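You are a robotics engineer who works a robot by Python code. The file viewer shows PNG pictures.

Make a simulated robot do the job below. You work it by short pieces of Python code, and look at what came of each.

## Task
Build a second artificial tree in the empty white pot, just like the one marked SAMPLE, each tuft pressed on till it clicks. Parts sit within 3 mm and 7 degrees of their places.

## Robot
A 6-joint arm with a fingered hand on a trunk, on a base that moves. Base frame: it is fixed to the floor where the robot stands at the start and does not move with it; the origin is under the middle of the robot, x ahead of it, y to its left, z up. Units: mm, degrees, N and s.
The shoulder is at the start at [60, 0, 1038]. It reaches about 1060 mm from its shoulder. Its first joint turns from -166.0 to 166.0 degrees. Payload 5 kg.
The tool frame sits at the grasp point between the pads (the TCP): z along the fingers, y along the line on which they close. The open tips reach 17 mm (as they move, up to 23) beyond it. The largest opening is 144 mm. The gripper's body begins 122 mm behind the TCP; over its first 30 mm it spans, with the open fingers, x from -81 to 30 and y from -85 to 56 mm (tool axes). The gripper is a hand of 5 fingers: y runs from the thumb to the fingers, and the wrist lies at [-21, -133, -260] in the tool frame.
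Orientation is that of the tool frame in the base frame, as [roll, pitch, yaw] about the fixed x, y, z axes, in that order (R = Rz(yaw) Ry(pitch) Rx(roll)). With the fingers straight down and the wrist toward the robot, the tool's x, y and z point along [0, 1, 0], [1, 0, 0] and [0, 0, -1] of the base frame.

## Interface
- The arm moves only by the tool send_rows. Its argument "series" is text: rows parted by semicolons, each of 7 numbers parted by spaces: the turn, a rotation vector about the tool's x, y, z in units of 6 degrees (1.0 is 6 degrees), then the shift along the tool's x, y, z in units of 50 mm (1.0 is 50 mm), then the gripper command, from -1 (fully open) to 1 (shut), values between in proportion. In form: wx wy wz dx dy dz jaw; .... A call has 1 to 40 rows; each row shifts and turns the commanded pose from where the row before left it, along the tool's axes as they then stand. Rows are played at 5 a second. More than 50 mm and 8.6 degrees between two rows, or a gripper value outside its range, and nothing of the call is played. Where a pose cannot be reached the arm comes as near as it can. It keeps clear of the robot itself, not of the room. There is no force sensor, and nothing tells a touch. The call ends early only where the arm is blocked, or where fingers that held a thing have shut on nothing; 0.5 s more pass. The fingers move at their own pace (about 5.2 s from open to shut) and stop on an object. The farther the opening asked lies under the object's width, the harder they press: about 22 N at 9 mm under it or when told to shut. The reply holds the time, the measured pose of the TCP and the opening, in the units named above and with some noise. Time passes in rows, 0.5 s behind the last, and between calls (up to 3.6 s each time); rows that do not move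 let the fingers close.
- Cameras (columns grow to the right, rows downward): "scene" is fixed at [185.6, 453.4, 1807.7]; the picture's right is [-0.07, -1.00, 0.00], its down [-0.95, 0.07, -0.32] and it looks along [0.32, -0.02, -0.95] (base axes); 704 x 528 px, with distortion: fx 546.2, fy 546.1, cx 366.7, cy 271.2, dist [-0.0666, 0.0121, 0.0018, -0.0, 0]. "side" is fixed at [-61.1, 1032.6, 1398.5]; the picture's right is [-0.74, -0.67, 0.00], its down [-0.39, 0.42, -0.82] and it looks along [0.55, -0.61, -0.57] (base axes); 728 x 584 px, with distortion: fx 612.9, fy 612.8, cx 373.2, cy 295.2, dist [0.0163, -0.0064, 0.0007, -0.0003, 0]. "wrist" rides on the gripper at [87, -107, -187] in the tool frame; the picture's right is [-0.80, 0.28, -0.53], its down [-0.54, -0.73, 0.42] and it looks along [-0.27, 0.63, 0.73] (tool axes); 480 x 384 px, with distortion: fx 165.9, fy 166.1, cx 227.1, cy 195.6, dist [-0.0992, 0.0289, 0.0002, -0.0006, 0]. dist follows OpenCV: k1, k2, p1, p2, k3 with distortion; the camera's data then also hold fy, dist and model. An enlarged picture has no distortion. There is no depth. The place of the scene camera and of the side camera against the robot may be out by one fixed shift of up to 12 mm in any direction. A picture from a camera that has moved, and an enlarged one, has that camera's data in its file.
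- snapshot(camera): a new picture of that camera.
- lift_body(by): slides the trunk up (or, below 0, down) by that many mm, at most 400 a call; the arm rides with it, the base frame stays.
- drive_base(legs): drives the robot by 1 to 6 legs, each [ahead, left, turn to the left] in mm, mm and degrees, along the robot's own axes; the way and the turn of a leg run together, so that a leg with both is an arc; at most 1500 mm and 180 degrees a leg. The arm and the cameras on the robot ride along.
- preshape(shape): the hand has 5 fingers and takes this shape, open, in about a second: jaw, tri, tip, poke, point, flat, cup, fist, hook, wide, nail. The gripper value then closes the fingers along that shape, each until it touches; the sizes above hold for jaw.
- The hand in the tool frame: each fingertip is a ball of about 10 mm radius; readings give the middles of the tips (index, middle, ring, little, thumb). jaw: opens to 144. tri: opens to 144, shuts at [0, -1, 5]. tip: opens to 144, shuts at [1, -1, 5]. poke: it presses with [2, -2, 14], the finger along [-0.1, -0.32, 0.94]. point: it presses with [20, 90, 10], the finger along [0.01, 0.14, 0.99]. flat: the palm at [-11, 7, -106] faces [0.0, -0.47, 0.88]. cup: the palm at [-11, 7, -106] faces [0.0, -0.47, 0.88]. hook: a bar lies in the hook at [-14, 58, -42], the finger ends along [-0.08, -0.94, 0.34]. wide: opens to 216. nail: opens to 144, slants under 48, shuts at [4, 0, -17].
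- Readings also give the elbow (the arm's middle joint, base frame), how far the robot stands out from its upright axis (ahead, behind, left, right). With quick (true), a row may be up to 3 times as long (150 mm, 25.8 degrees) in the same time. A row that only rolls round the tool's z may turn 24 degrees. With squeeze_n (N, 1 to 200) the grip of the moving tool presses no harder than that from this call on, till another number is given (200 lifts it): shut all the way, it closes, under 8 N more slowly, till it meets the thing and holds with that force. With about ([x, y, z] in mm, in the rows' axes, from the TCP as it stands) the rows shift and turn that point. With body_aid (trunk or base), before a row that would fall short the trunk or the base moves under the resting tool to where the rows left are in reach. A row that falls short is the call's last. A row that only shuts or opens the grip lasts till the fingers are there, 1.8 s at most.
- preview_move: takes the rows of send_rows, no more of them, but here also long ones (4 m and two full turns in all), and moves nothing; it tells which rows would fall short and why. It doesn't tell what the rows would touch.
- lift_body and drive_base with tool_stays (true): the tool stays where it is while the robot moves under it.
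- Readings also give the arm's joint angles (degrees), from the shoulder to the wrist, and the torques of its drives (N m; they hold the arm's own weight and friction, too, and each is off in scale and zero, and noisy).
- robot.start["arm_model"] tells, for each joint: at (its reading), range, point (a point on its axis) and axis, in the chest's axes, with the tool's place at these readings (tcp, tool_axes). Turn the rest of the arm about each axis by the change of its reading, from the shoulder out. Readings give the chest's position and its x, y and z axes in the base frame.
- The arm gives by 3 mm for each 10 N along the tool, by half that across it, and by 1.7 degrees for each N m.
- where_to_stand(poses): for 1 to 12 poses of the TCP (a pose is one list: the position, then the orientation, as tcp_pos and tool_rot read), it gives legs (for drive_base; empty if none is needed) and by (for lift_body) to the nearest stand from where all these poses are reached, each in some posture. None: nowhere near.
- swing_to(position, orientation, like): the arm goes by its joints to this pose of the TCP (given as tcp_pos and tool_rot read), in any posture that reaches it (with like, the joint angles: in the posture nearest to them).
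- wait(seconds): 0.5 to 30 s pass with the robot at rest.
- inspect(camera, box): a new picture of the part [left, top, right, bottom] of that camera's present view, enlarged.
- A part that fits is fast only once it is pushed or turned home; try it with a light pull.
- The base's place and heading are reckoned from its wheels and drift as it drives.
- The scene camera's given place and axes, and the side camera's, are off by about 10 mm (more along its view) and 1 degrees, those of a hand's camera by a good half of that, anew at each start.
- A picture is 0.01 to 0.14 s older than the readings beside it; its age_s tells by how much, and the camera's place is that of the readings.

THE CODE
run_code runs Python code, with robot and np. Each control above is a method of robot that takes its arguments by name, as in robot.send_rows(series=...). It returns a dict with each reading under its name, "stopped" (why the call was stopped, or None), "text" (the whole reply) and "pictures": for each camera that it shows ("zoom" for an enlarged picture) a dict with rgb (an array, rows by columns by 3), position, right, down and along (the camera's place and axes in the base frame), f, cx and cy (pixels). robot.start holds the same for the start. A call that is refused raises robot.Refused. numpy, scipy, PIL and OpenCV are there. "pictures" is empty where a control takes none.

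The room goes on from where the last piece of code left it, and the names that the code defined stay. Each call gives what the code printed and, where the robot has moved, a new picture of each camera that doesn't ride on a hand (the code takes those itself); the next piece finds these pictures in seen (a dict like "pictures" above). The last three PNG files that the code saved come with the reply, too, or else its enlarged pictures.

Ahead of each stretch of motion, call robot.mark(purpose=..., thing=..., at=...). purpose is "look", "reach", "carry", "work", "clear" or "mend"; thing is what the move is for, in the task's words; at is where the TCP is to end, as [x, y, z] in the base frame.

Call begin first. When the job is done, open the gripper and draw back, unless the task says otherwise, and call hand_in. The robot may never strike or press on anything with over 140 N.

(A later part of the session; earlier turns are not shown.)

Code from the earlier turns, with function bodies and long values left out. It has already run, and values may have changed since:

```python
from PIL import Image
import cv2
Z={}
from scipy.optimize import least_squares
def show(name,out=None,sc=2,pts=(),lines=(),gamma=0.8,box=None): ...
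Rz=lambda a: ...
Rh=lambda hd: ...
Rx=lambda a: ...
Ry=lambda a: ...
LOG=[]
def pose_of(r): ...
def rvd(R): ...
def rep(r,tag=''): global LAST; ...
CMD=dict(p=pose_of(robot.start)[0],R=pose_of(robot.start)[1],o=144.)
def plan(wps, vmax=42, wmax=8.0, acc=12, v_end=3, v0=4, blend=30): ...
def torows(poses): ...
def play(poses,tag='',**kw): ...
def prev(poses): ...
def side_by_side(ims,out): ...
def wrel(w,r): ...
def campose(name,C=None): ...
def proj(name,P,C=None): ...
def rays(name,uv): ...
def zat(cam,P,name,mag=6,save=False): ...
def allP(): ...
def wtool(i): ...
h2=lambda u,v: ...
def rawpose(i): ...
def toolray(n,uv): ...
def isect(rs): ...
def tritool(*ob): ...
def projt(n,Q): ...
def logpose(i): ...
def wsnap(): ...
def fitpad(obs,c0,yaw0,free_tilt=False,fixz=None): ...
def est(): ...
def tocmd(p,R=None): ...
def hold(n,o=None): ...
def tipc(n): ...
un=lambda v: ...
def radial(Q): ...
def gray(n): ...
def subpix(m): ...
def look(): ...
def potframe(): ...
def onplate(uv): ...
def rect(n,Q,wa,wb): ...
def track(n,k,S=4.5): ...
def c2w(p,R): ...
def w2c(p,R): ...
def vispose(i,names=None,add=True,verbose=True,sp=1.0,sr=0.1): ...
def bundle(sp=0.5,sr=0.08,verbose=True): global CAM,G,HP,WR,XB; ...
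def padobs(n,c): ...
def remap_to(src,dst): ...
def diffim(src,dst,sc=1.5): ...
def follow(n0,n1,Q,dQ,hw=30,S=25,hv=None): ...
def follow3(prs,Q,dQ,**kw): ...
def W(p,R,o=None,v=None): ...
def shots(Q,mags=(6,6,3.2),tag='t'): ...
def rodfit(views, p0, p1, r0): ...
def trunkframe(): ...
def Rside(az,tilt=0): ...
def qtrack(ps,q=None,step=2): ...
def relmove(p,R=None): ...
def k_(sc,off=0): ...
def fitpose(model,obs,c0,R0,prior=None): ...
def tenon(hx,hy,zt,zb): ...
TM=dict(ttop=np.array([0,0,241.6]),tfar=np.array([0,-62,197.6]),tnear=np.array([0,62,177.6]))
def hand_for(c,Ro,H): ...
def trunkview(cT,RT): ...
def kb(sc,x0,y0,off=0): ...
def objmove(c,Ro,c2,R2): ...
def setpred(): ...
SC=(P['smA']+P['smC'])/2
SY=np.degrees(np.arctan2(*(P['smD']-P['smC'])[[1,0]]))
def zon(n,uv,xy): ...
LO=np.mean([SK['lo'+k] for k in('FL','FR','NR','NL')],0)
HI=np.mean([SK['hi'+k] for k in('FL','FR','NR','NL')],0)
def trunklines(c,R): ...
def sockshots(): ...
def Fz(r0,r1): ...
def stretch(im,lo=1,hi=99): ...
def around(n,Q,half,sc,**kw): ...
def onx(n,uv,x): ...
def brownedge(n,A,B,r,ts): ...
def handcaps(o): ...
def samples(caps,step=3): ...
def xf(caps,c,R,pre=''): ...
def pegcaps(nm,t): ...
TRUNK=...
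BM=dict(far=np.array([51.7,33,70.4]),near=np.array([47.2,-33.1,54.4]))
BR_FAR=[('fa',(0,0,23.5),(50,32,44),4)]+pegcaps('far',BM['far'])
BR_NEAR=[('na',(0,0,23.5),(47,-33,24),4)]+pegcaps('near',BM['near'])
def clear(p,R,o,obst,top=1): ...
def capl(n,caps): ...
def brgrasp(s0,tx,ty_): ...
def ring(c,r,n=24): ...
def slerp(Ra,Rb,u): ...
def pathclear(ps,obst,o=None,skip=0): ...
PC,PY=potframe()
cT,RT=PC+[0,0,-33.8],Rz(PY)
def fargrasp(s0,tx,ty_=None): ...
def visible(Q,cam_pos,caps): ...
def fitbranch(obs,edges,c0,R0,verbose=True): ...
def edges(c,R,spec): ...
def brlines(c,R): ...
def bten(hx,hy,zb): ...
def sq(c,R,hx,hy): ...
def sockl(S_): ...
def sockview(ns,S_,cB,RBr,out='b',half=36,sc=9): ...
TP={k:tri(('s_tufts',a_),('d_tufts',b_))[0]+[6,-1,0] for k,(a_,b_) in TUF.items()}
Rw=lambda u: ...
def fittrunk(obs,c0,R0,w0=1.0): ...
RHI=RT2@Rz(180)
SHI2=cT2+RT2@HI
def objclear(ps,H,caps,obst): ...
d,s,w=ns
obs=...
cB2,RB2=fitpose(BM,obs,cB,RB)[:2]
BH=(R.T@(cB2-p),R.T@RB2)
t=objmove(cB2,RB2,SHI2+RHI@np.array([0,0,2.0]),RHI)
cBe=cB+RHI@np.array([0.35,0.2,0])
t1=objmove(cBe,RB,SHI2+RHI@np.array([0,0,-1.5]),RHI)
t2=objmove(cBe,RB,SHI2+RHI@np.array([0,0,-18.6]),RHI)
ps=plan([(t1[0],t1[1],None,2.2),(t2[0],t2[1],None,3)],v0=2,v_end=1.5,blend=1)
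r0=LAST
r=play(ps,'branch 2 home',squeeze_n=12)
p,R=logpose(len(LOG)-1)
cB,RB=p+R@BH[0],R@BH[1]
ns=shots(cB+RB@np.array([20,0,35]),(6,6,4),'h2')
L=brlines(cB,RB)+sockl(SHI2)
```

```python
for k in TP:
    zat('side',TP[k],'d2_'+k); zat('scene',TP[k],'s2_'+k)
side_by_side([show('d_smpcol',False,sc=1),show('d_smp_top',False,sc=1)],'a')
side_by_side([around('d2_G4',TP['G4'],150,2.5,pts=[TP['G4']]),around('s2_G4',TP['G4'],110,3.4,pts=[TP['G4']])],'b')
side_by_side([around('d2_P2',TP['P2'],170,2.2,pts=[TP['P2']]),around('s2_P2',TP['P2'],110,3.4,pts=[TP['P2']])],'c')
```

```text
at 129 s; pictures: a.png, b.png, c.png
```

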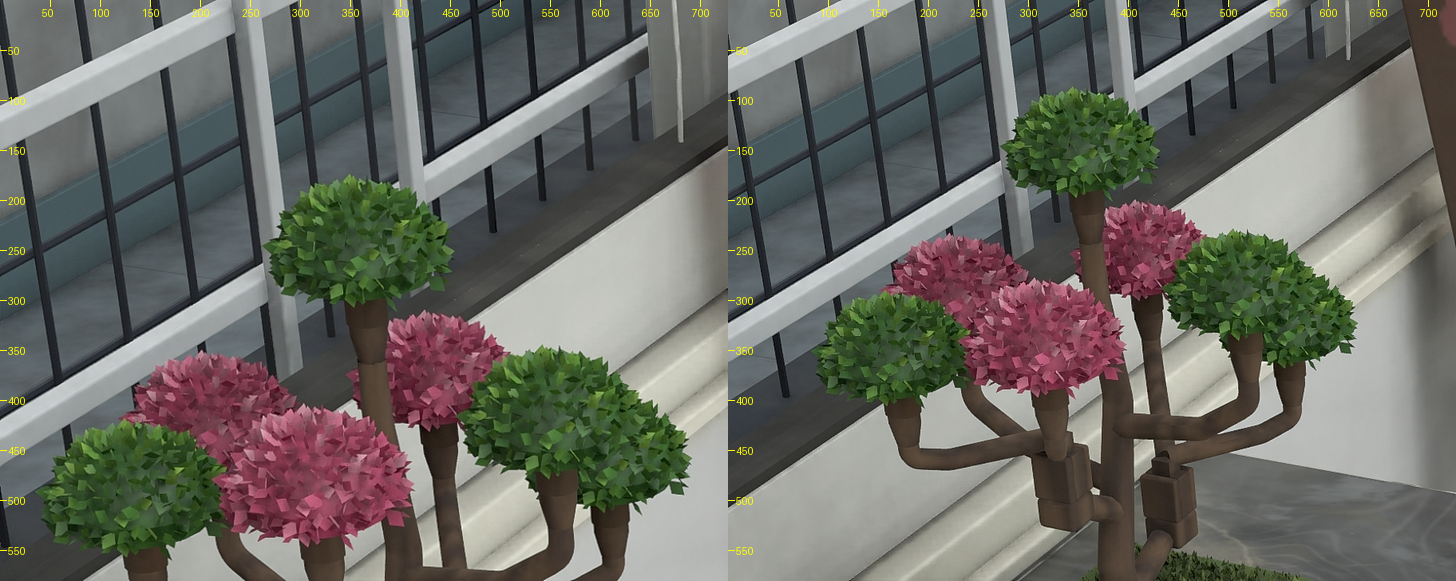

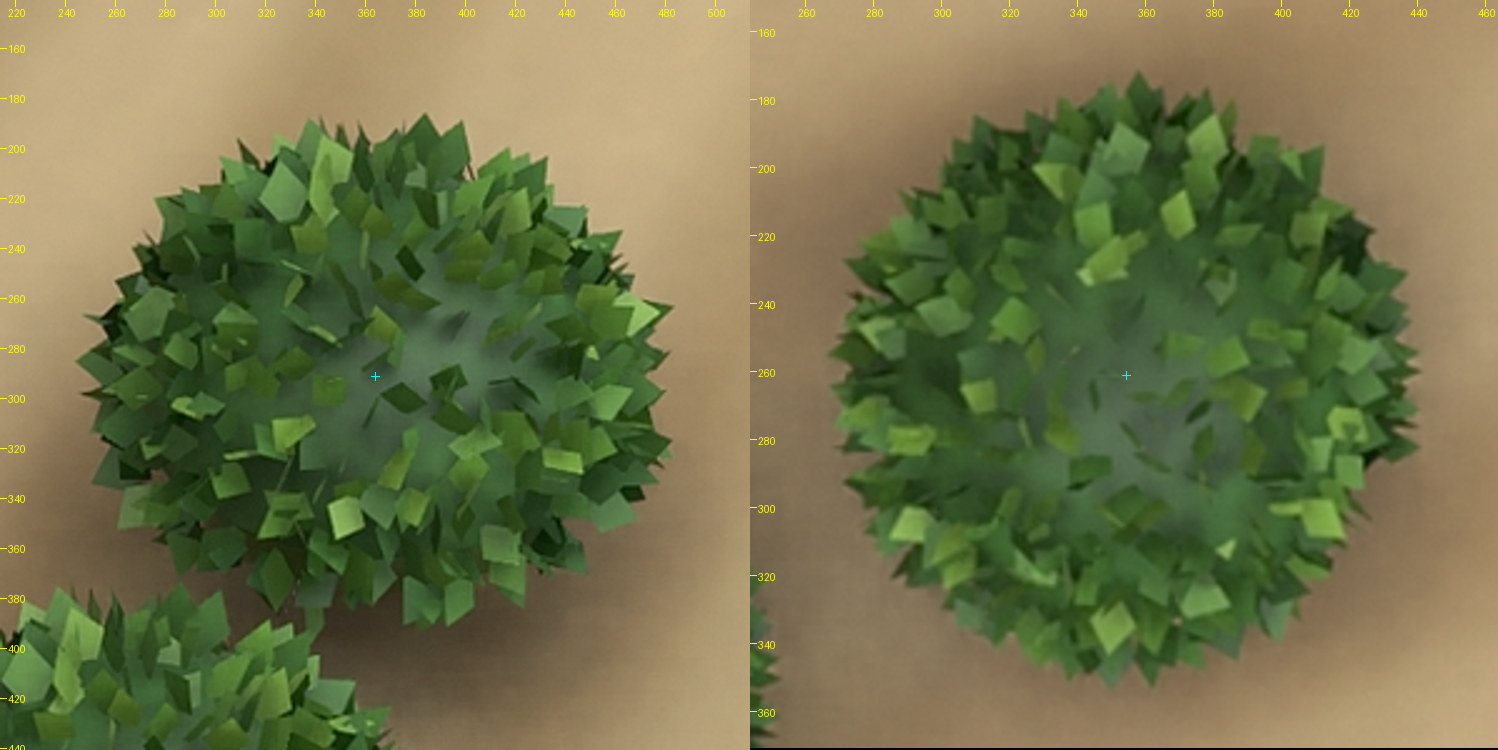

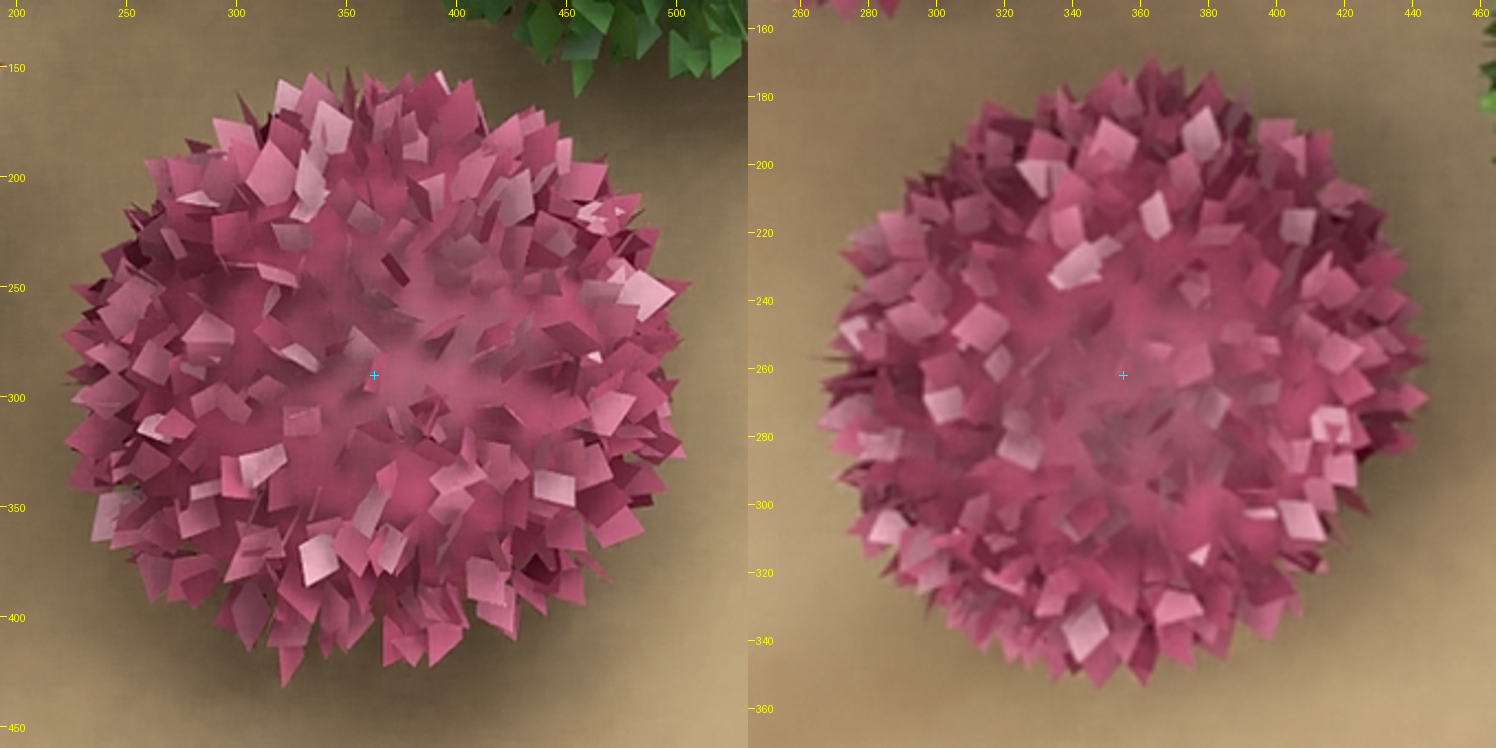

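```python
TUFT=[('tu%d'%i,(8*np.cos(a),8*np.sin(a),20),(-8*np.cos(a),-8*np.sin(a),20),17) for i,a in enumerate(np.radians([0,45,90,135]))]+[('neck',(0,0,5),(0,0,10),6.5)]
cL=cT+RT@(LO-[0,0,17.4]); RL=RT; cH=cT+RT@(HI-[0,0,17.4]); RH_=RT@Rz(180)
PEG={'Ln':cL+RL@BM['near'],'Lf':cL+RL@BM['far'],'tn':cT+RT@TM['tnear'],'Hn':cH+RH_@BM['near'],'tf':cT+RT@TM['tfar'],'Hf':cH+RH_@BM['far'],'top':cT+RT@TM['ttop']}
TREE=xf(TRUNK,cT,RT)+xf(BR_FAR+BR_NEAR,cL,RL,'L')+xf(BR_FAR+BR_NEAR,cH,RH_,'H')
GZ=18.
def tuftgrasp(b,hd,tilt=0):
    R=Rh(hd)@Rx(tilt); return np.asarray(b)+[0,0,GZ]-R@np.array([0,-1.0,4.8]),R
done=[]
for k,Pk in PEG.items():
    ob=TREE+sum([xf(TUFT,PEG[j]-[0,0,10],np.eye(3),j) for j in done],[])
    print(k,Pk)
    s=''
    for hd in range(-60,121,15):
        p,R=tuftgrasp(Pk-[0,0,10],hd)
        c_=clear(p,R,58,[o for o in ob if np.linalg.norm((np.array(o[1])-Pk)[:2])>3])
        p2,_=tuftgrasp(Pk+[0,0,3],hd)
        hc=xf(handcaps(44),p2,R)
        print('   ',hd,c_,'side vis',visible(Pk,campose('d2_G4')[0],hc),'scene vis',visible(Pk+[0,0,25],campose('s2_G4')[0],hc))
    print('  tufts block side:',visible(Pk,campose('d2_G4')[0],ob[len(TREE):]) if done else None)
    done.append(k)
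```

```text
Ln [615.54 221.   913.93]
    -60 (3.1, 'lit2', 'topcol') side vis -3 scene vis -5
    -45 (10.1, 'lit1', 'topcol') side vis -4 scene vis -21
    -30 (10.5, 'th0', 'Lfarpeg') side vis 2 scene vis -21
    -15 (9.2, 'th0', 'Lfarpeg') side vis 9 scene vis -13
    0 (14.8, 'th0', 'Lfarcol') side vis 16 scene vis -19
    15 (17.7, 'th0', 'Lfa') side vis 21 scene vis 2
    30 (21.1, 'th2', 'topcol') side vis 25 scene vis 20
    45 (10.8, 'th2', 'topcol') side vis 24 scene vis 21
    60 (8.7, 'th2', 'topcol') side vis 18 scene vis 21
    75 (16.0, 'th2', 'topcol') side vis 11 scene vis 21
    90 (17.1, 'th1', 'farcol') side vis 2 scene vis 21
    105 (19.0, 'th1', 'farcol') side vis -5 scene vis 10
    120 (15.5, 'idx0', 'Lfarcol') side vis -3 scene vis -2
  tufts block side: None
Lf [553.46 244.14 929.93]
    -60 (0.5, 'idx0', 'Lntu0') side vis -4 scene vis -13
    -45 (-5.0, 'idx0', 'Lntu0') side vis -4 scene vis -33
    -30 (-5.0, 'idx0', 'Lntu3') side vis 2 scene vis -23
    -15 (-4.3, 'mid0', 'Lntu0') side vis 10 scene vis -15
    0 (-5.2, 'mid0', 'Lntu3') side vis 16 scene vis -10
    15 (-1.6, 'mid0', 'Lntu3') side vis 21 scene vis 10
    30 (6.8, 'mid0', 'Lntu3') side vis 25 scene vis 21
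    45 (16.8, 'mid0', 'Lntu3') side vis 23 scene vis 21
    60 (27.2, 'mid0', 'Lntu3') side vis 17 scene vis 21
    75 (26.9, 'th2', 'toppeg') side vis 10 scene vis 21
    90 (18.3, 'th2', 'toppeg') side vis 1 scene vis 16
    105 (18.0, 'th2', 'toppeg') side vis -6 scene vis 7
    120 (10.5, 'th0', 'Lntu0') side vis -2 scene vis -4
  tufts block side: 42
tn [500.66 168.39 943.17]
    -60 (11.0, 'idx1', 'topcol') side vis -4 scene vis -28
    -45 (-3.7, 'idx1', 'topcol') side vis -2 scene vis -29
    -30 (-13.3, 'idx1', 'topcol') side vis 5 scene vis -16
    -15 (-8.8, 'mid1', 'topcol') side vis 12 scene vis -14
    0 (-10.1, 'mid1', 't3') side vis 18 scene vis 5
    15 (4.2, 'mid1', 't2') side vis 23 scene vis 21
    30 (-3.4, 'ring1', 'toppeg') side vis 26 scene vis 21
    45 (-1.8, 'lit1', 'toppeg') side vis 21 scene vis 21
    60 (-3.6, 'lit1', 'toppeg') side vis 15 scene vis 21
    75 (0.4, 'lit1', 'toppeg') side vis 7 scene vis 18
    90 (4.4, 'lit1', 'toppeg') side vis -1 scene vis 9
    105 (14.1, 'lit1', 'toppeg') side vis -6 scene vis -2
    120 (24.5, 'th1', 'topcol') side vis 1 scene vis -10
  tufts block side: 63
Hn [504.6   80.33 954.23]
    -60 (15.5, 'idx0', 'Hfarcol') side vis -3 scene vis -24
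    -45 (7.4, 'idx1', 'Hfarpeg') side vis 0 scene vis -17
    -30 (5.9, 'idx1', 'Hfarpeg') side vis 7 scene vis -7
    -15 (1.6, 'mid1', 'Hfarpeg') side vis 14 scene vis -15
    0 (3.4, 'mid1', 'Hfarpeg') side vis 20 scene vis 10
    15 (13.1, 'mid0', 'Hfarcol') side vis 24 scene vis 21
    30 (16.4, 'mid0', 'Hfa') side vis 26 scene vis 21
    45 (12.7, 'mid1', 'toppeg') side vis 21 scene vis 21
    60 (3.5, 'mid1', 'toppeg') side vis 14 scene vis 21
    75 (10.9, 'idx0', 'tntu2') side vis 6 scene vis 18
    90 (9.9, 'mid1', 'tntu3') side vis -1 scene vis 6
    105 (6.5, 'mid1', 'tntu2') side vis -4 scene vis -7
    120 (11.1, 'mid1', 'tntu1') side vis 3 scene vis -5
  tufts block side: 28
tf [619.53 133.08 963.17]
    -60 (24.4, 'th1', 'topcol') side vis -2 scene vis -2
    -45 (11.3, 'th1', 'topcol') side vis -2 scene vis -11
    -30 (-0.8, 'th1', 'topcol') side vis 4 scene vis -16
    -15 (-7.0, 'th1', 'topcol') side vis 11 scene vis -3
    0 (-0.2, 'th1', 'topcol') side vis 17 scene vis -19
    15 (12.1, 'th1', 'topcol') side vis 22 scene vis 9
    30 (25.1, 'th1', 'topcol') side vis 26 scene vis 21
    45 (37.7, 'th0', 'Hfarpeg') side vis 23 scene vis 21
    60 (35.2, 'idx0', 'Lntu2') side vis 17 scene vis 21
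    75 (33.1, 'idx0', 'Lntu2') side vis 10 scene vis 21
    90 (34.7, 'idx0', 'Lntu2') side vis 2 scene vis 17
    105 (24.5, 'idx1', 'topcol') side vis -4 scene vis 5
    120 (10.8, 'idx1', 'topcol') side vis 0 scene vis -8
  tufts block side: 49
Hf [566.69  57.19 970.23]
    -60 (10.5, 'th0', 'Hntu0') side vis -2 scene vis -5
    -45 (2.0, 'th0', 'Hntu0') side vis 0 scene vis -14
    -30 (-3.3, 'th0', 'Hntu0') side vis 7 scene vis -7
    -15 (-3.7, 'th0', 'Hntu3') side vis 13 scene vis -11
    0 (0.1, 'th0', 'Hntu3') side vis 19 scene vis -3
    15 (7.9, 'th0', 'Hntu3') side vis 24 scene vis 20
    30 (13.8, 'idx1', 'tftu2') side vis 26 scene vis 21
    45 (12.1, 'idx1', 'tftu1') side vis 22 scene vis 21
    60 (7.9, 'mid1', 'tftu1') side vis 15 scene vis 21
    75 (8.1, 'mid1', 'tftu1') side vis 8 scene vis 21
    90 (16.1, 'mid1', 'tftu1') side vis 0 scene vis 10
    105 (9.6, 'idx0', 'Hntu0') side vis -3 scene vis -3
    120 (0.5, 'idx0', 'Hntu0') side vis 2 scene vis -8
  tufts block side: 23
top [ 560.1   150.74 1007.17]
    -60 (20.3, 'idx0', 'tftu0') side vis -2 scene vis -9
    -45 (16.6, 'idx0', 'tftu0') side vis 0 scene vis -18
    -30 (16.2, 'idx0', 'tftu3') side vis 6 scene vis -14
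    -15 (17.3, 'mid0', 'tftu0') side vis 12 scene vis -8
    0 (16.0, 'mid0', 'tftu0') side vis 18 scene vis -11
    15 (17.1, 'mid0', 'tftu3') side vis 23 scene vis 16
    30 (21.1, 'mid0', 'tftu3') side vis 26 scene vis 21
    45 (27.5, 'mid0', 'tftu3') side vis 23 scene vis 21
    60 (35.1, 'mid0', 'tftu3') side vis 17 scene vis 21
    75 (33.3, 'th0', 'Hftu2') side vis 9 scene vis 21
    90 (30.3, 'th0', 'Hftu2') side vis 2 scene vis 15
    105 (31.1, 'th0', 'Hftu2') side vis -3 scene vis 2
    120 (27.3, 'th0', 'tftu0') side vis 1 scene vis -10
  tufts block side: 47
at 129 s; pictures: none, as the robot has not moved
```

```python
print(SC,SY)
cS=np.array([SC[0],SC[1],(SC[2] if len(SC)>2 else PC[2])-33.8]); 
top=cS+[0,0,241.6]
zat('side',top,'d_st'); zat('scene',top,'s_st')
b=top-[0,0,10]
L=[ring(b,6.3),np.array([b,b+[0,0,40]]),ring(b+[0,0,20],22)]
side_by_side([around('d_st',top,(105,100),4,pr=True,lines=L,gamma=0.6),around('s_st',top+[0,0,10],(110,100),4,pr=True,lines=L,gamma=0.6)],'a')
```

```text
[821.03 380.68 799.17] 110.04865226385789
d_st origin 258 192 sc 4
s_st origin 241 141 sc 4
at 129 s; pictures: a.png
```

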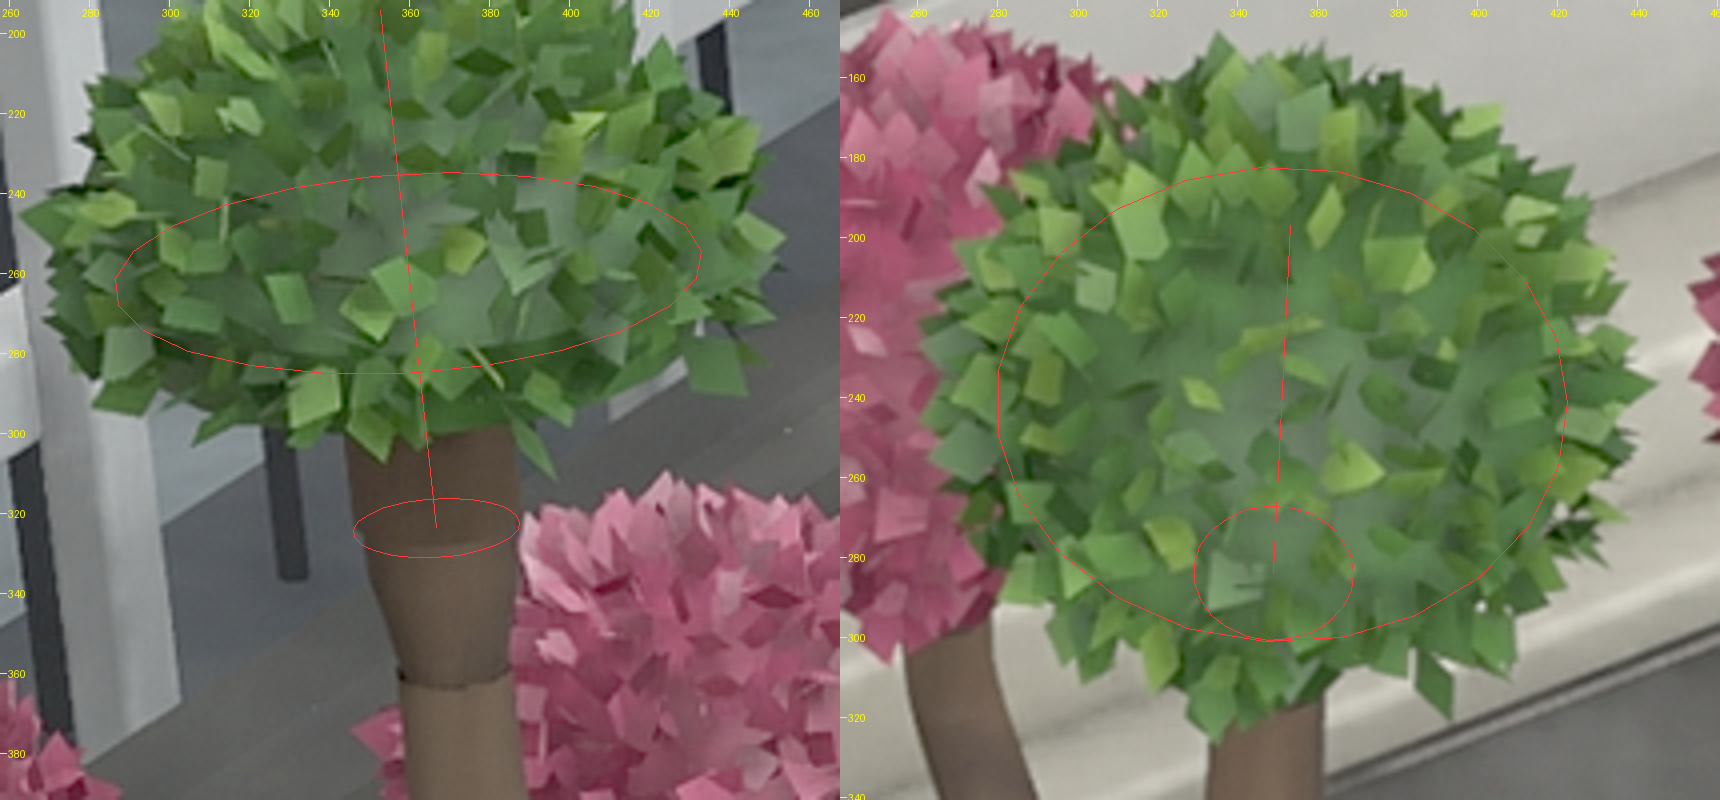

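```python
def dome(th,ph,a=25.,h=23.,hb=9.):
    z=np.where(np.cos(th)>0,h*np.cos(th),hb*np.cos(th))
    return np.stack([a*np.sin(th)*np.cos(ph),a*np.sin(th)*np.sin(ph),z],-1)
NU=480; THM=np.radians(105)
gy,gx=np.mgrid[0:NU,0:NU]; ux=(gx-NU/2)/(NU/2); uy=-(gy-NU/2)/(NU/2)
UTH=np.hypot(ux,uy)*THM; UPH=np.arctan2(uy,ux); UP=dome(UTH,UPH); UN=dome(UTH,UPH,1,1,1)
def unwrap(n,e,R=np.eye(3),lim=0.15):
    Pw=UP.reshape(-1,3)@R.T+e
    uv=proj(n,Pw).reshape(NU,NU,2).astype(np.float32)
    im=cv2.remap(Z[n]['rgb'],uv[...,0],uv[...,1],cv2.INTER_CUBIC)
    v=campose(n)[0]-e; v/=np.linalg.norm(v)
    m=((UN@(R.T@v))>lim)&(UTH<THM)
    im=im.copy(); im[~m]=0
    return im,m
def gam(a,g=0.6): return (255*(a/255.)**g).astype(np.uint8)
eG4=TP['G4']-[0,0,3.5]
ims=[unwrap('s2_G4',eG4)[0],unwrap('d2_G4',eG4)[0],unwrap('s2_P2',TP['P2']-[0,0,3.5])[0]]
ims2=[unwrap('s_st',b+[0,0,20])[0],unwrap('d_st',b+[0,0,20])[0],unwrap('d2_P2',TP['P2']-[0,0,3.5])[0]]
Image.fromarray(gam(np.vstack([np.hstack(ims),np.hstack(ims2)]))).save('a.png')
```

```text
at 129 s; pictures: a.png
```

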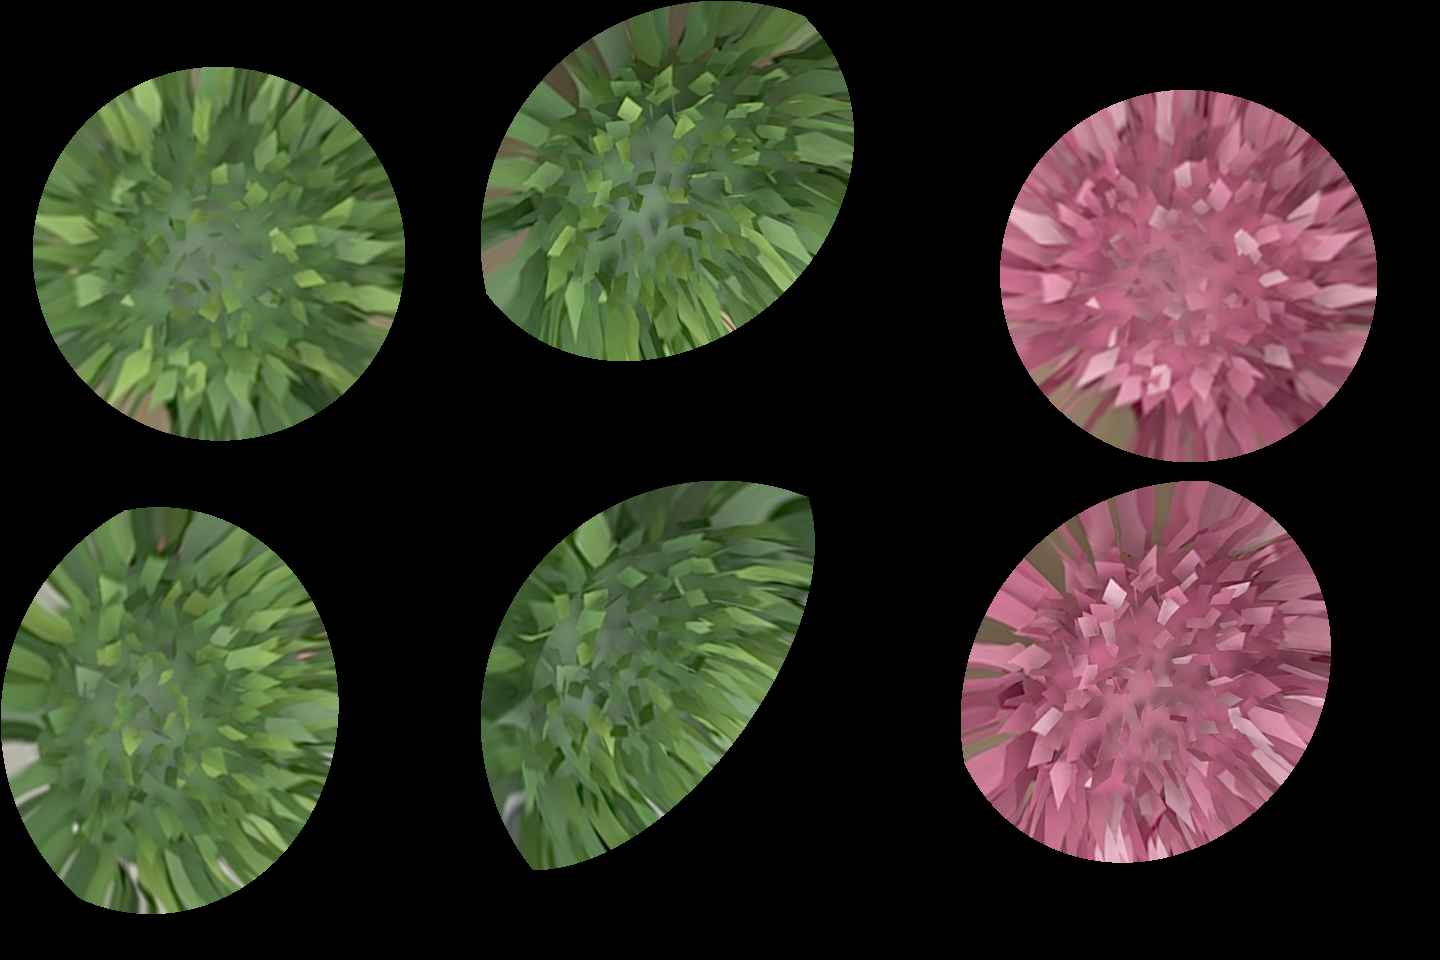

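```python
def lum(a): return cv2.cvtColor(a,cv2.COLOR_RGB2GRAY).astype(np.float32)
def hp(im,m,s1=5,s2=25):
    g=np.log(lum(im)+10); w=m.astype(np.float32)
    f=lambda s: cv2.GaussianBlur(g*w,(0,0),s)/(cv2.GaussianBlur(w,(0,0),s)+1e-6)
    return (f(s1)-f(s2))*w
def ncc(a,ma,b_,mb):
    m=ma&mb
    if m.sum()<3000: return 0
    x=a[m]-a[m].mean(); y=b_[m]-b_[m].mean(); return float(x@y/np.sqrt((x@x)*(y@y)))*np.sqrt(m.sum()/30000)
refs=[]
for k in ['G4','P2','P1','P3']:
    for c in 'sd':
        im,m=unwrap(c+'2_'+k,TP[k]-[0,0,3.5],lim=0.45); refs.append((hp(im,m),m))
for n in ['s_st','d_st']:
    sc=[]
    for yaw in range(0,360,3):
        im,m=unwrap(n,b+[0,0,20],Rz(yaw),0.45); h_=hp(im,m)
        sc.append(np.mean([ncc(h_,m,*r_) for r_ in refs]))
    sc=np.array(sc); o=np.argsort(-sc)[:6]; print(n,[(int(i*3),round(sc[i],3)) for i in o])
```

```text
s_st [(177, np.float64(0.206)), (345, np.float64(0.2)), (180, np.float64(0.197)), (348, np.float64(0.193)), (330, np.float64(0.189)), (333, np.float64(0.179))]
d_st [(282, np.float64(0.137)), (303, np.float64(0.136)), (39, np.float64(0.13)), (42, np.float64(0.113)), (186, np.float64(0.11)), (300, np.float64(0.105))]
at 129 s; pictures: none, as the robot has not moved
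```

```python
ims=[unwrap('s2_G4',eG4)[0],unwrap('s_st',b+[0,0,20],Rz(177.5))[0],unwrap('s2_P2',TP['P2']-[0,0,3.5])[0]]
ims2=[unwrap('d2_G4',eG4)[0],unwrap('d_st',b+[0,0,20],Rz(177.5))[0],unwrap('s_st',b+[0,0,20],Rz(346))[0]]
Image.fromarray(gam(np.vstack([np.hstack(ims),np.hstack(ims2)]))).resize((1920,1280),Image.BICUBIC).save('a.png')
```

```text
at 129 s; pictures: a.png
```

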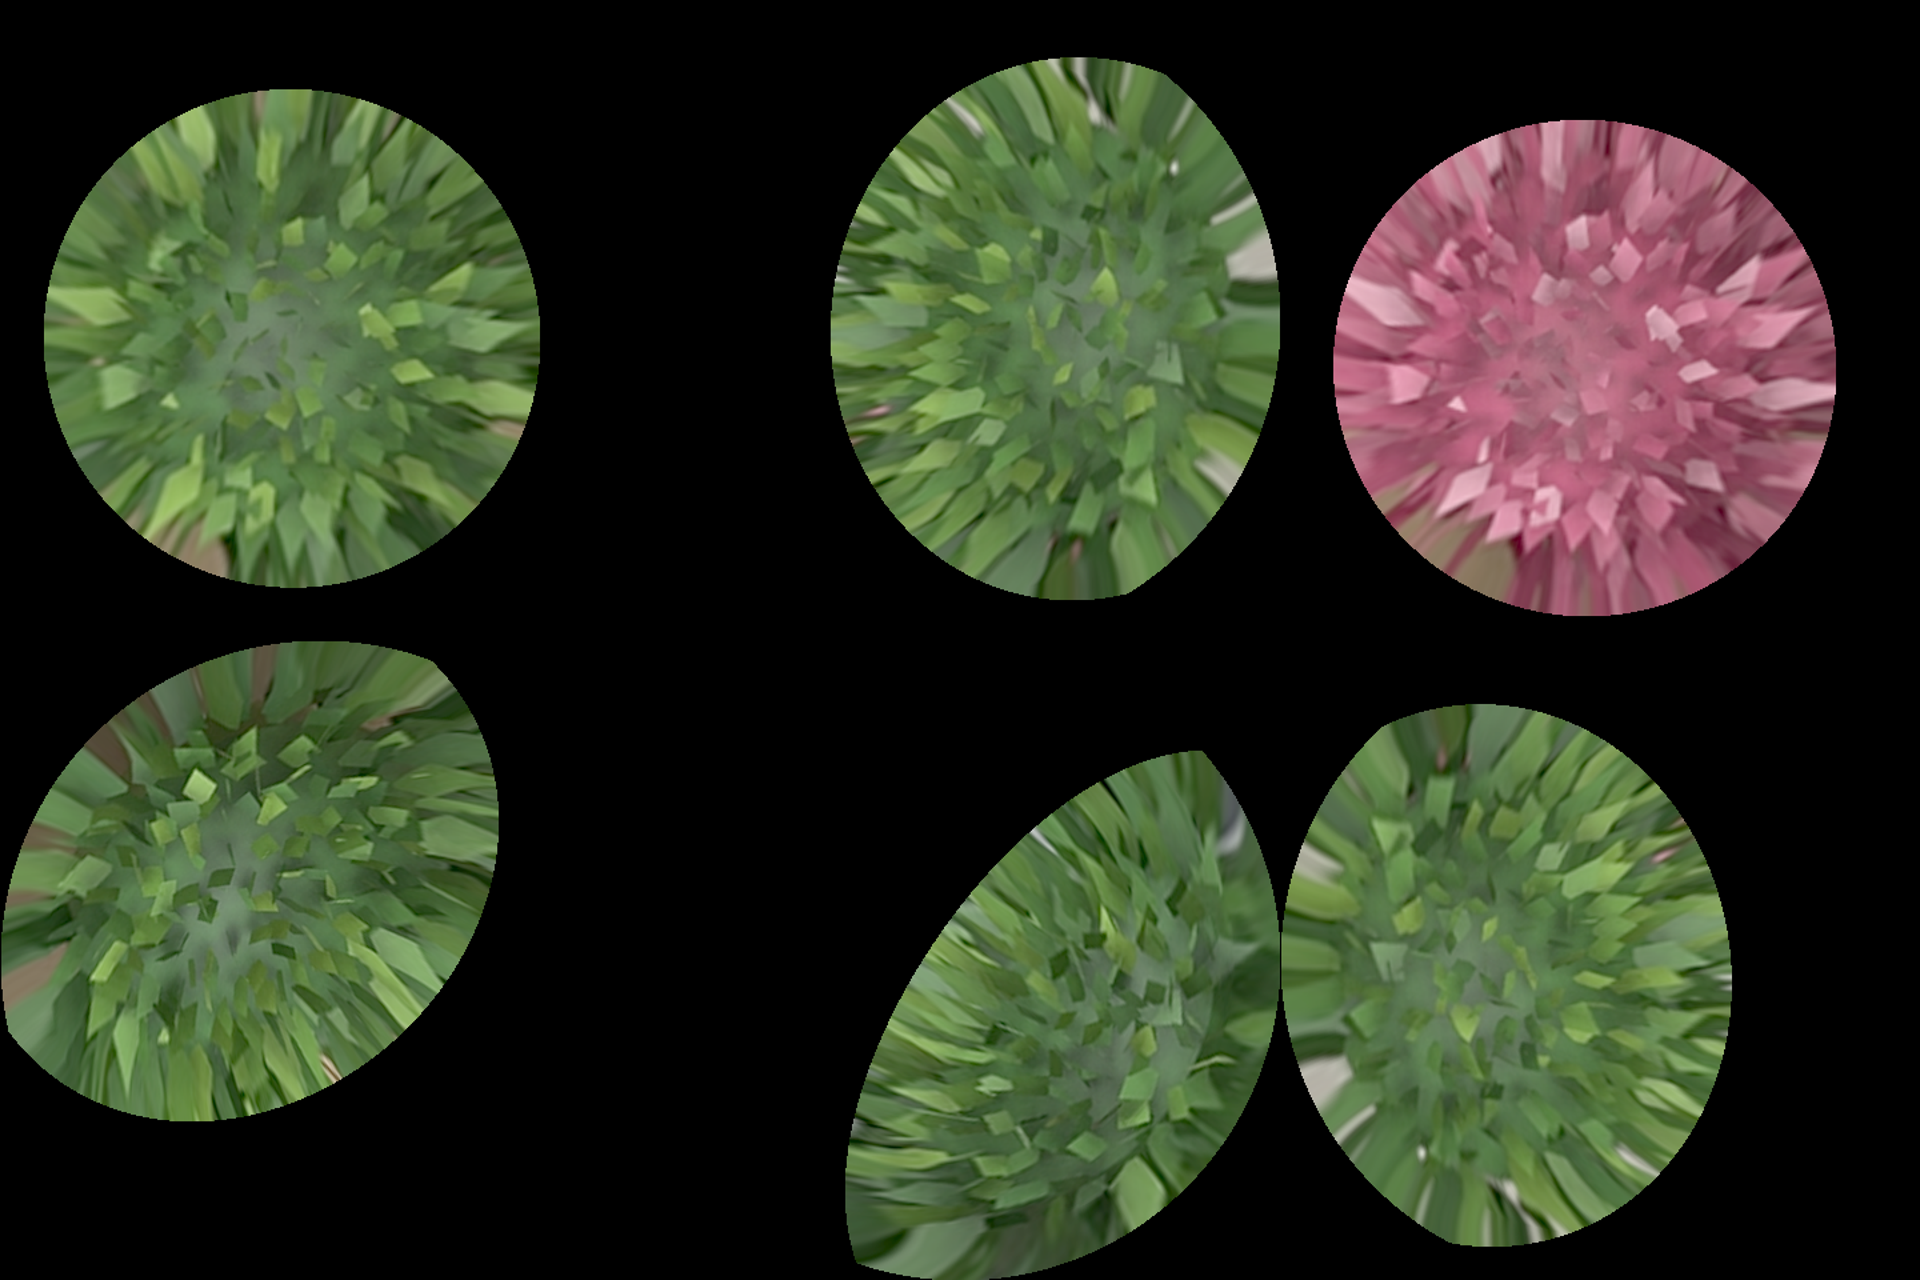

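```python
def tuftmask(n,col):
    a=cv2.GaussianBlur(Z[n]['rgb'].astype(np.float32),(0,0),0.7); s=a.sum(2)+6
    if col=='G': m=(a[...,1]-a[...,0])/s>0.015
    else: m=((a[...,2]-a[...,1])/s>-0.01)&((a[...,0]-a[...,1])/s>0.05)
    return m.astype(np.uint8)
def tuftcont(n,col,e):
    m=tuftmask(n,col); c=proj(n,e+[0,0,3]); 
    s=np.linalg.norm(proj(n,e+campose(n)[1][:,0]*1.0)-proj(n,e)) if False else Z[n]['f']/np.linalg.norm(campose(n)[0]-e)
    pts=[]
    for a in np.radians(np.arange(0,360,1.5)):
        rr=np.arange(12,34,0.1)*s; uv=c+rr[:,None]*[np.cos(a),np.sin(a)]
        v=m[np.clip(np.round(uv[:,1]).astype(int),0,m.shape[0]-1),np.clip(np.round(uv[:,0]).astype(int),0,m.shape[1]-1)]
        if v[-25:].any() or v[:20].mean()<0.8: continue
        r_=(12+0.1*v.sum())*s
        pts.append(c+r_*np.array([np.cos(a),np.sin(a)]))
    return np.array(pts)
def domeres(n,uv,e,sh,R=np.eye(3)):
    # signed distance (mm) of rays from the dome outline
    o=campose(n)[0]; d=rays(n,uv); d=d[1] if isinstance(d,tuple) else d
    o=R.T@(o-e); d=d@R
    out=[]
    best=None
    for hh,sg in ((sh[1],1),(sh[2],-1)):
        S=np.array([1/sh[0],1/sh[0],1/hh]); o2=o*S; d2=d*S
        t=-(d2@o2)/(d2*d2).sum(1); q=o2+t[:,None]*d2; rho=np.linalg.norm(q,axis=1)
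        g=np.linalg.norm(q/rho[:,None]*S,axis=1)
        out.append(((rho-1)/g,q[:,2]*sg>=0))
    return np.where(out[0][1],out[0][0],out[1][0])
KS=list(TP)
CON={}
for k in KS:
    for c in 'sd':
        n=c+'2_'+k; e=TP[k]-[0,0,3.5]; pts=tuftcont(n,k[0],e)
        keep=np.ones(len(pts),bool)
        for j in KS:
            if j!=k: keep&=domeres(n,pts,TP[j]-[0,0,3.5],(27,25,10))>4
        CON[n]=pts[keep]
def f(x):
    return np.concatenate([domeres(c+'2_'+k,CON[c+'2_'+k],x[3+3*i:6+3*i],x[:3]) for i,k in enumerate(KS) for c in 'sd'])
s=least_squares(f,np.r_[27,25,10,np.concatenate([TP[k]-[0,0,3.5] for k in KS])],loss='soft_l1')
SH=s.x[:3]; TE={k:s.x[3+3*i:6+3*i] for i,k in enumerate(KS)}
print(SH,s.fun.std())
for k in KS: print(k,TE[k],Rz(22.5).T@(TE[k]-TE['G4']),len(CON['s2_'+k]),len(CON['d2_'+k]))
# the sample's top tuft
e0=b+[0,0,20]
C2={n:tuftcont(n,'G',e0) for n in ['s_st','d_st']}
s2=least_squares(lambda x:np.concatenate([domeres(n,C2[n],x,SH) for n in C2]),e0,loss='soft_l1'); print(s2.x-b,s2.fun.std())
s2=least_squares(lambda x:np.concatenate([domeres(n,C2[n],x[:3],x[3:]) for n in C2]),np.r_[e0,SH],loss='soft_l1'); print(s2.x[:3]-b,s2.x[3:],s2.fun.std())
side_by_side([around('d2_G4',TP['G4'],140,1.6,pts=[],lines=[]),around('d_st',e0,110,2)],'a')
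```

```text
[26.85 23.15 12.5 ] 1.0225061064640344
P1 [336.02 771.47 786.66] [ 68.51 197.82  -0.22] 238 239
P2 [273.06 745.55 786.82] [  0.43 197.97  -0.06] 234 240
G1 [361.02 710.42 786.95] [ 68.24 131.85   0.07] 240 230
G2 [298.22 684.58 786.91] [  0.34 132.01   0.03] 240 218
P3 [386.18 649.4  787.01] [68.13 65.85  0.13] 240 236
G3 [323.31 623.61 787.06] [ 0.18 66.07  0.18] 240 183
G4 [348.43 562.49 786.88] [0. 0. 0.] 240 205
[-0.89 -0.08 21.12] 1.481228852079501
[ 0.23 -0.3  17.71] [26.83 27.68  7.35] 1.4206410201267563
at 129 s; pictures: a.png
```

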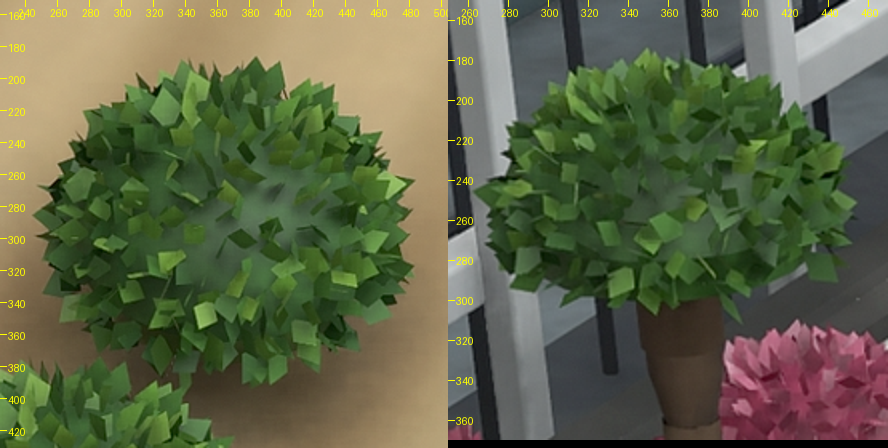

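```python
rows=[]
for i,L in enumerate(LOG):
    r=L['r']
    if 'fingertips' not in r: continue
    p,R=pose_of(r); tp=(np.array(r['fingertips'])-p)@R
    rows.append((r['opening'],i,r['shape'],tp[0],tp[1],tp[4]))
for x in sorted(rows,key=lambda x:x[0]):
    if x[0]>19 and x[0]<134: print(*x)
```

```text
19.5 19 tri [-923.28 -694.49 -645.25] [-924.26 -716.31 -635.77] [-923.01 -720.27 -676.26]
19.8 48 tri [ 142.73 -845.36  842.79] [ 163.12 -859.    838.3 ] [ 130.96 -885.87  846.9 ]
19.8 49 tri [ 139.8  -845.39  823.19] [ 160.19 -859.03  818.69] [ 128.03 -885.9   827.3 ]
20.0 47 tri [153.68 603.6  863.83] [145.81 627.25 862.92] [188.41 627.41 858.97]
20.7 39 tri [ 222.79 -790.69  868.29] [ 243.16 -803.82  866.39] [ 212.13 -832.28  872.36]
20.7 40 tri [ 191.22 -792.04  816.97] [ 211.15 -805.85  815.22] [ 179.2  -833.22  821.42]
22.1 35 tip [-823.02 -145.19  822.5 ] [-851.77 -151.48  905.69] [-847.93 -136.97  823.63]
27.1 34 tip [-817.68 -144.16  823.27] [-852.53 -155.69  895.23] [-847.65 -133.3   825.33]
28.1 30 tri [-935.42 -464.28 -370.56] [-935.58 -488.87 -379.69] [-933.19 -458.2  -420.11]
28.1 31 tri [-995.18 -339.77  681.32] [-1005.5   -363.36   676.31] [-1037.76  -328.93   657.51]
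30.7 33 tip [-810.47 -200.4   847.86] [-845.93 -212.1   918.29] [-854.24 -182.69  849.58]
33.7 18 tri [-931.75 -689.58 -611.69] [-932.57 -711.57 -603.15] [-931.3  -721.53 -656.73]
51.0 15 tri [ 485.91 -368.46  817.43] [ 511.14 -375.15  816.63] [ 477.5  -442.73  814.28]
51.2 16 tri [ 486.75 -367.58  797.34] [ 511.98 -374.27  796.54] [ 478.34 -441.85  794.2 ]
52.0 14 tri [-440.36 -543.02  752.97] [-438.34 -566.57  752.71] [-513.11 -561.93  753.52]
52.7 8 tri [-309.41 -469.1   787.94] [-301.47 -491.96  787.72] [-376.27 -503.91  790.66]
52.7 9 tri [ 489.38 -226.86  838.8 ] [ 512.67 -233.43  838.41] [ 479.7  -301.63  841.31]
52.7 10 tri [ 483.4  -231.03  820.84] [ 506.62 -237.84  820.59] [ 472.92 -305.69  823.43]
52.7 11 tri [ 486.42 -230.2   820.6 ] [ 509.65 -237.01  820.31] [ 475.95 -304.85  823.33]
59.2 37 tip [-575.77 -557.34  906.96] [-617.28 -572.37  982.68] [-656.06 -556.98  914.48]
62.3 17 tri [ 491.58 -358.83  798.13] [ 514.59 -368.36  796.54] [ 479.25 -444.78  794.81]
67.0 12 tri [ 487.74 -221.6   820.89] [ 511.62 -229.67  820.5 ] [ 473.68 -311.79  823.45]
69.6 7 tri [-300.   -466.32  787.83] [-292.48 -489.53  787.41] [-383.14 -506.07  790.27]
70.4 13 tri [-433.31 -540.5   751.73] [-429.84 -565.    749.75] [-522.62 -562.51  751.76]
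78.1 3 tri [-297.91 -459.33  829.69] [-289.78 -482.44  830.28] [-388.44 -501.92  832.68]
78.1 4 tri [-296.56 -459.36  830.21] [-288.43 -482.47  830.79] [-387.08 -501.95  833.36]
78.1 5 tri [-296.59 -459.26  830.21] [-288.46 -482.38  830.79] [-387.11 -501.85  833.36]
78.1 6 tri [-296.59 -459.26  830.21] [-288.46 -482.38  830.79] [-387.11 -501.85  833.36]
132.7 38 tri [-539.57 -543.29  905.26] [-548.82 -569.84  903.15] [-701.08 -553.33  916.79]
132.8 32 tip [-956.86 -374.3   705.69] [-1061.52  -347.01   720.82] [-1081.4   -300.29   636.34]
at 129 s; pictures: none, as the robot has not moved
```

```python
for i in [49,18,15,14,8,17,12,7,13,3]:
    r=LOG[i]['r']; print(r['opening'],np.array(r['fingertips'])[[0,1,4]].tolist())
print([c for c in handcaps(58) if c[0] in('idx0','mid0','th0')])
print(torows([(CMD['p'],CMD['R'],60)]), torows([(CMD['p'],CMD['R'],20)]))
```

```text
19.8 [[13.2, 19.9, 4.5], [-11.7, 20.5, 5.8], [0.4, -20.5, 4.0]]
33.7 [[11.9, 26.2, 5.5], [-11.7, 25.7, 5.2], [-0.4, -27.6, 3.6]]
51.0 [[12.9, 34.5, 5.7], [-13.2, 35.3, 6.1], [-0.4, -39.1, 3.9]]
52.0 [[11.5, 35.1, 5.7], [-12.1, 34.9, 4.4], [-0.4, -39.1, 3.9]]
52.7 [[11.9, 35.6, 6.3], [-12.3, 36.0, 6.6], [-0.3, -38.8, 3.7]]
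62.3 [[12.5, 42.9, 5.3], [-12.3, 40.3, 6.3], [-0.4, -43.0, 2.9]]
67.0 [[13.0, 44.3, 5.7], [-12.2, 43.7, 6.1], [-0.4, -46.0, 3.3]]
69.6 [[11.6, 45.2, 6.0], [-12.8, 45.1, 6.5], [-0.2, -46.2, 3.7]]
70.4 [[12.6, 44.5, 5.5], [-12.2, 45.6, 5.9], [-0.7, -46.5, 3.9]]
78.1 [[12.1, 48.9, 6.9], [-12.4, 49.4, 6.4], [-0.1, -50.4, 3.9]]
[('idx0', array([12. , 38.7,  5.5]), array([ 13.5 ,  49.36, -15.  ]), 10.3), ('mid0', array([-12. ,  38.7,   5.5]), array([-11.  ,  54.91, -13.  ]), 10.3), ('th0', array([  0. , -40.3,   4. ]), array([  1.  , -51.91, -25.  ]), 11.5)]
0.00000 0.00000 0.00000 0.00000 0.00000 0.00000 0.16667 0.00000 0.00000 0.00000 0.00000 0.00000 0.00000 0.72222
at 129 s; pictures: none, as the robot has not moved
```

```python
ZB=767.5
TB={k:np.r_[TE[k][:2],ZB] for k in KS}
GZ=19.0; TC=np.array([0,0.3,4.8])
def tuftgrasp(b,hd,tilt=-1.8,ty=0,gz=None):
    R=Rh(hd)@Rx(tilt)@Ry(ty); return np.asarray(b)+[0,0,GZ if gz is None else gz]-R@TC,R
p,R=tuftgrasp(TB['G4'],45); print([ (p+R@np.array(t))[2] for t in [(12,31,5.8),(0,-33,3.7)]])
LEFT=list(KS)
def boardobs(k): return sum([xf(TUFT,TB[j],np.eye(3),j) for j in LEFT if j!=k],[])
print(clear(p,R,62,boardobs('G4')))
p0,R0=logpose(53)
a=relmove(p0+[0,0,45])
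sv=dict(CMD); CMD['o']=20
wps=[(a[0],None,24,14),W(p0+[-10,0,112],slerp(R0,R,0.3),36),W([500,215,1048],slerp(R0,R,0.6),62),W(p+[10,-20,95],R,62),W(p+[0,0,35],R,62),W(p,R,62)]
ps=plan(wps,blend=30); CMD.update(sv)
ps=hold(1,20)+ps
prev(ps); pathclear(ps,TREE+boardobs('G4'))
```

```text
[np.float64(786.4648037433328), np.float64(786.5534789391006)]
(12.3, 'idx1', 'P3tu2')
24 every row is in reach
fingertips at the last pose, as now bent (base frame): [[345.0, 580.0, 787.0], [362.0, 563.0, 786.0], [365.0, 531.0, 884.0], [375.0, 518.0, 892.0], [337.0, 553.0, 787.0]]
[(0, 4.1, 'th0', 'Hfa'), (1, 8.7, 'th0', 'Hfa'), (2, 13.6, 'mid0', 'Hfarcol'), (3, 17.4, 'mid0', 'Hfarpeg'), (4, 26.7, 'mid0', 'Hfarpeg'), (5, 30.3, 'idx0', 'topcol'), (6, 33.6, 'idx0', 'toppeg'), (7, 26.0, 'idx0', 'toppeg'), (8, 32.1, 'mid0', 'toppeg'), (21, 24.8, 'idx0', 'G3tu3'), (22, 17.1, 'idx0', 'G3tu3'), (23, 12.3, 'idx1', 'P3tu2')]
at 129 s; pictures: scene, side
```

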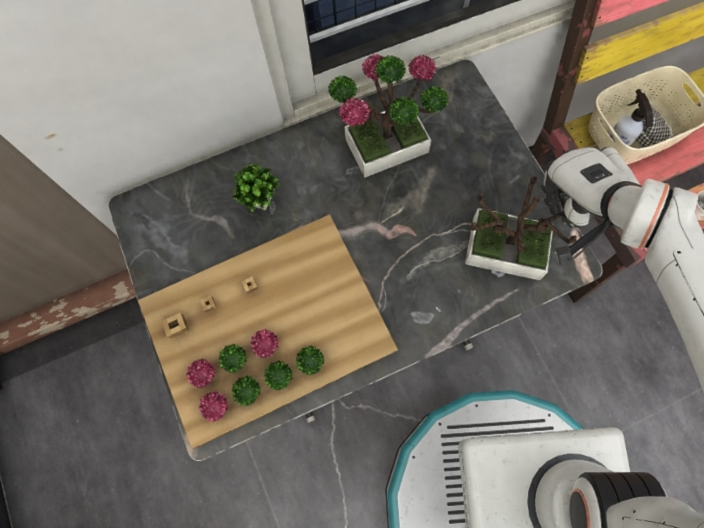

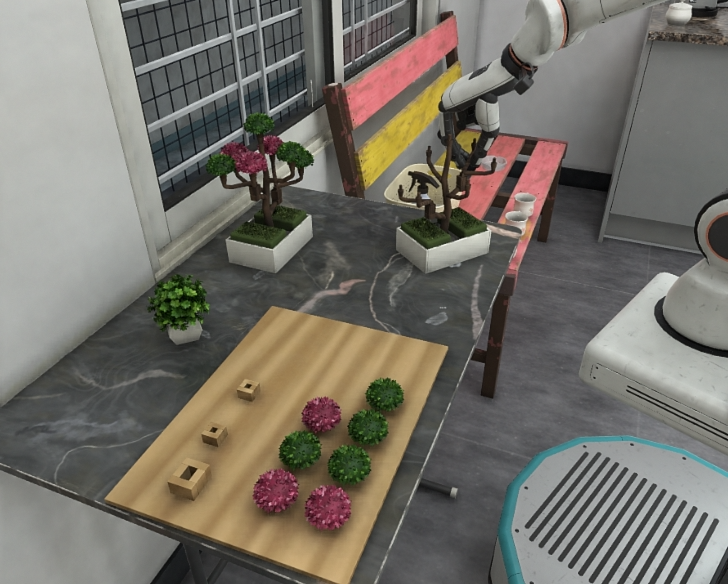

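```python
robot.mark(purpose='clear',thing='second branch',at=[float(x) for x in ps[6][0]])
r=play(ps[:1],'open branch 2'); setpred()
ns=shots(SHI2+[0,0,25],(6,6,3),'o2')
zat('side',(PEG['Ln']+PEG['Lf'])/2,'d_L54'); zat('scene',(PEG['Ln']+PEG['Lf'])/2,'s_L54')
P_=list(PEG.values())
side_by_side([show(n,False,sc=1,pts=P_) for n in ns[:2]],'a')
side_by_side([show(n,False,sc=1,pts=P_) for n in ['d_L54','s_L54']],'b')
```

```text
[54] open branch 2 t=130.7 stop=None p=[556.9  89.5 939.7] dp=[-0.34 -2.16 -0.28] dR=[-0.25 -0.07  0.05] open=19.4 q=[  4. -10.   0. 125.  -0.  32. -39.] ch=[2.2, 109.5, 987.5]
at 131 s; pictures: scene, side, a.png, b.png
```

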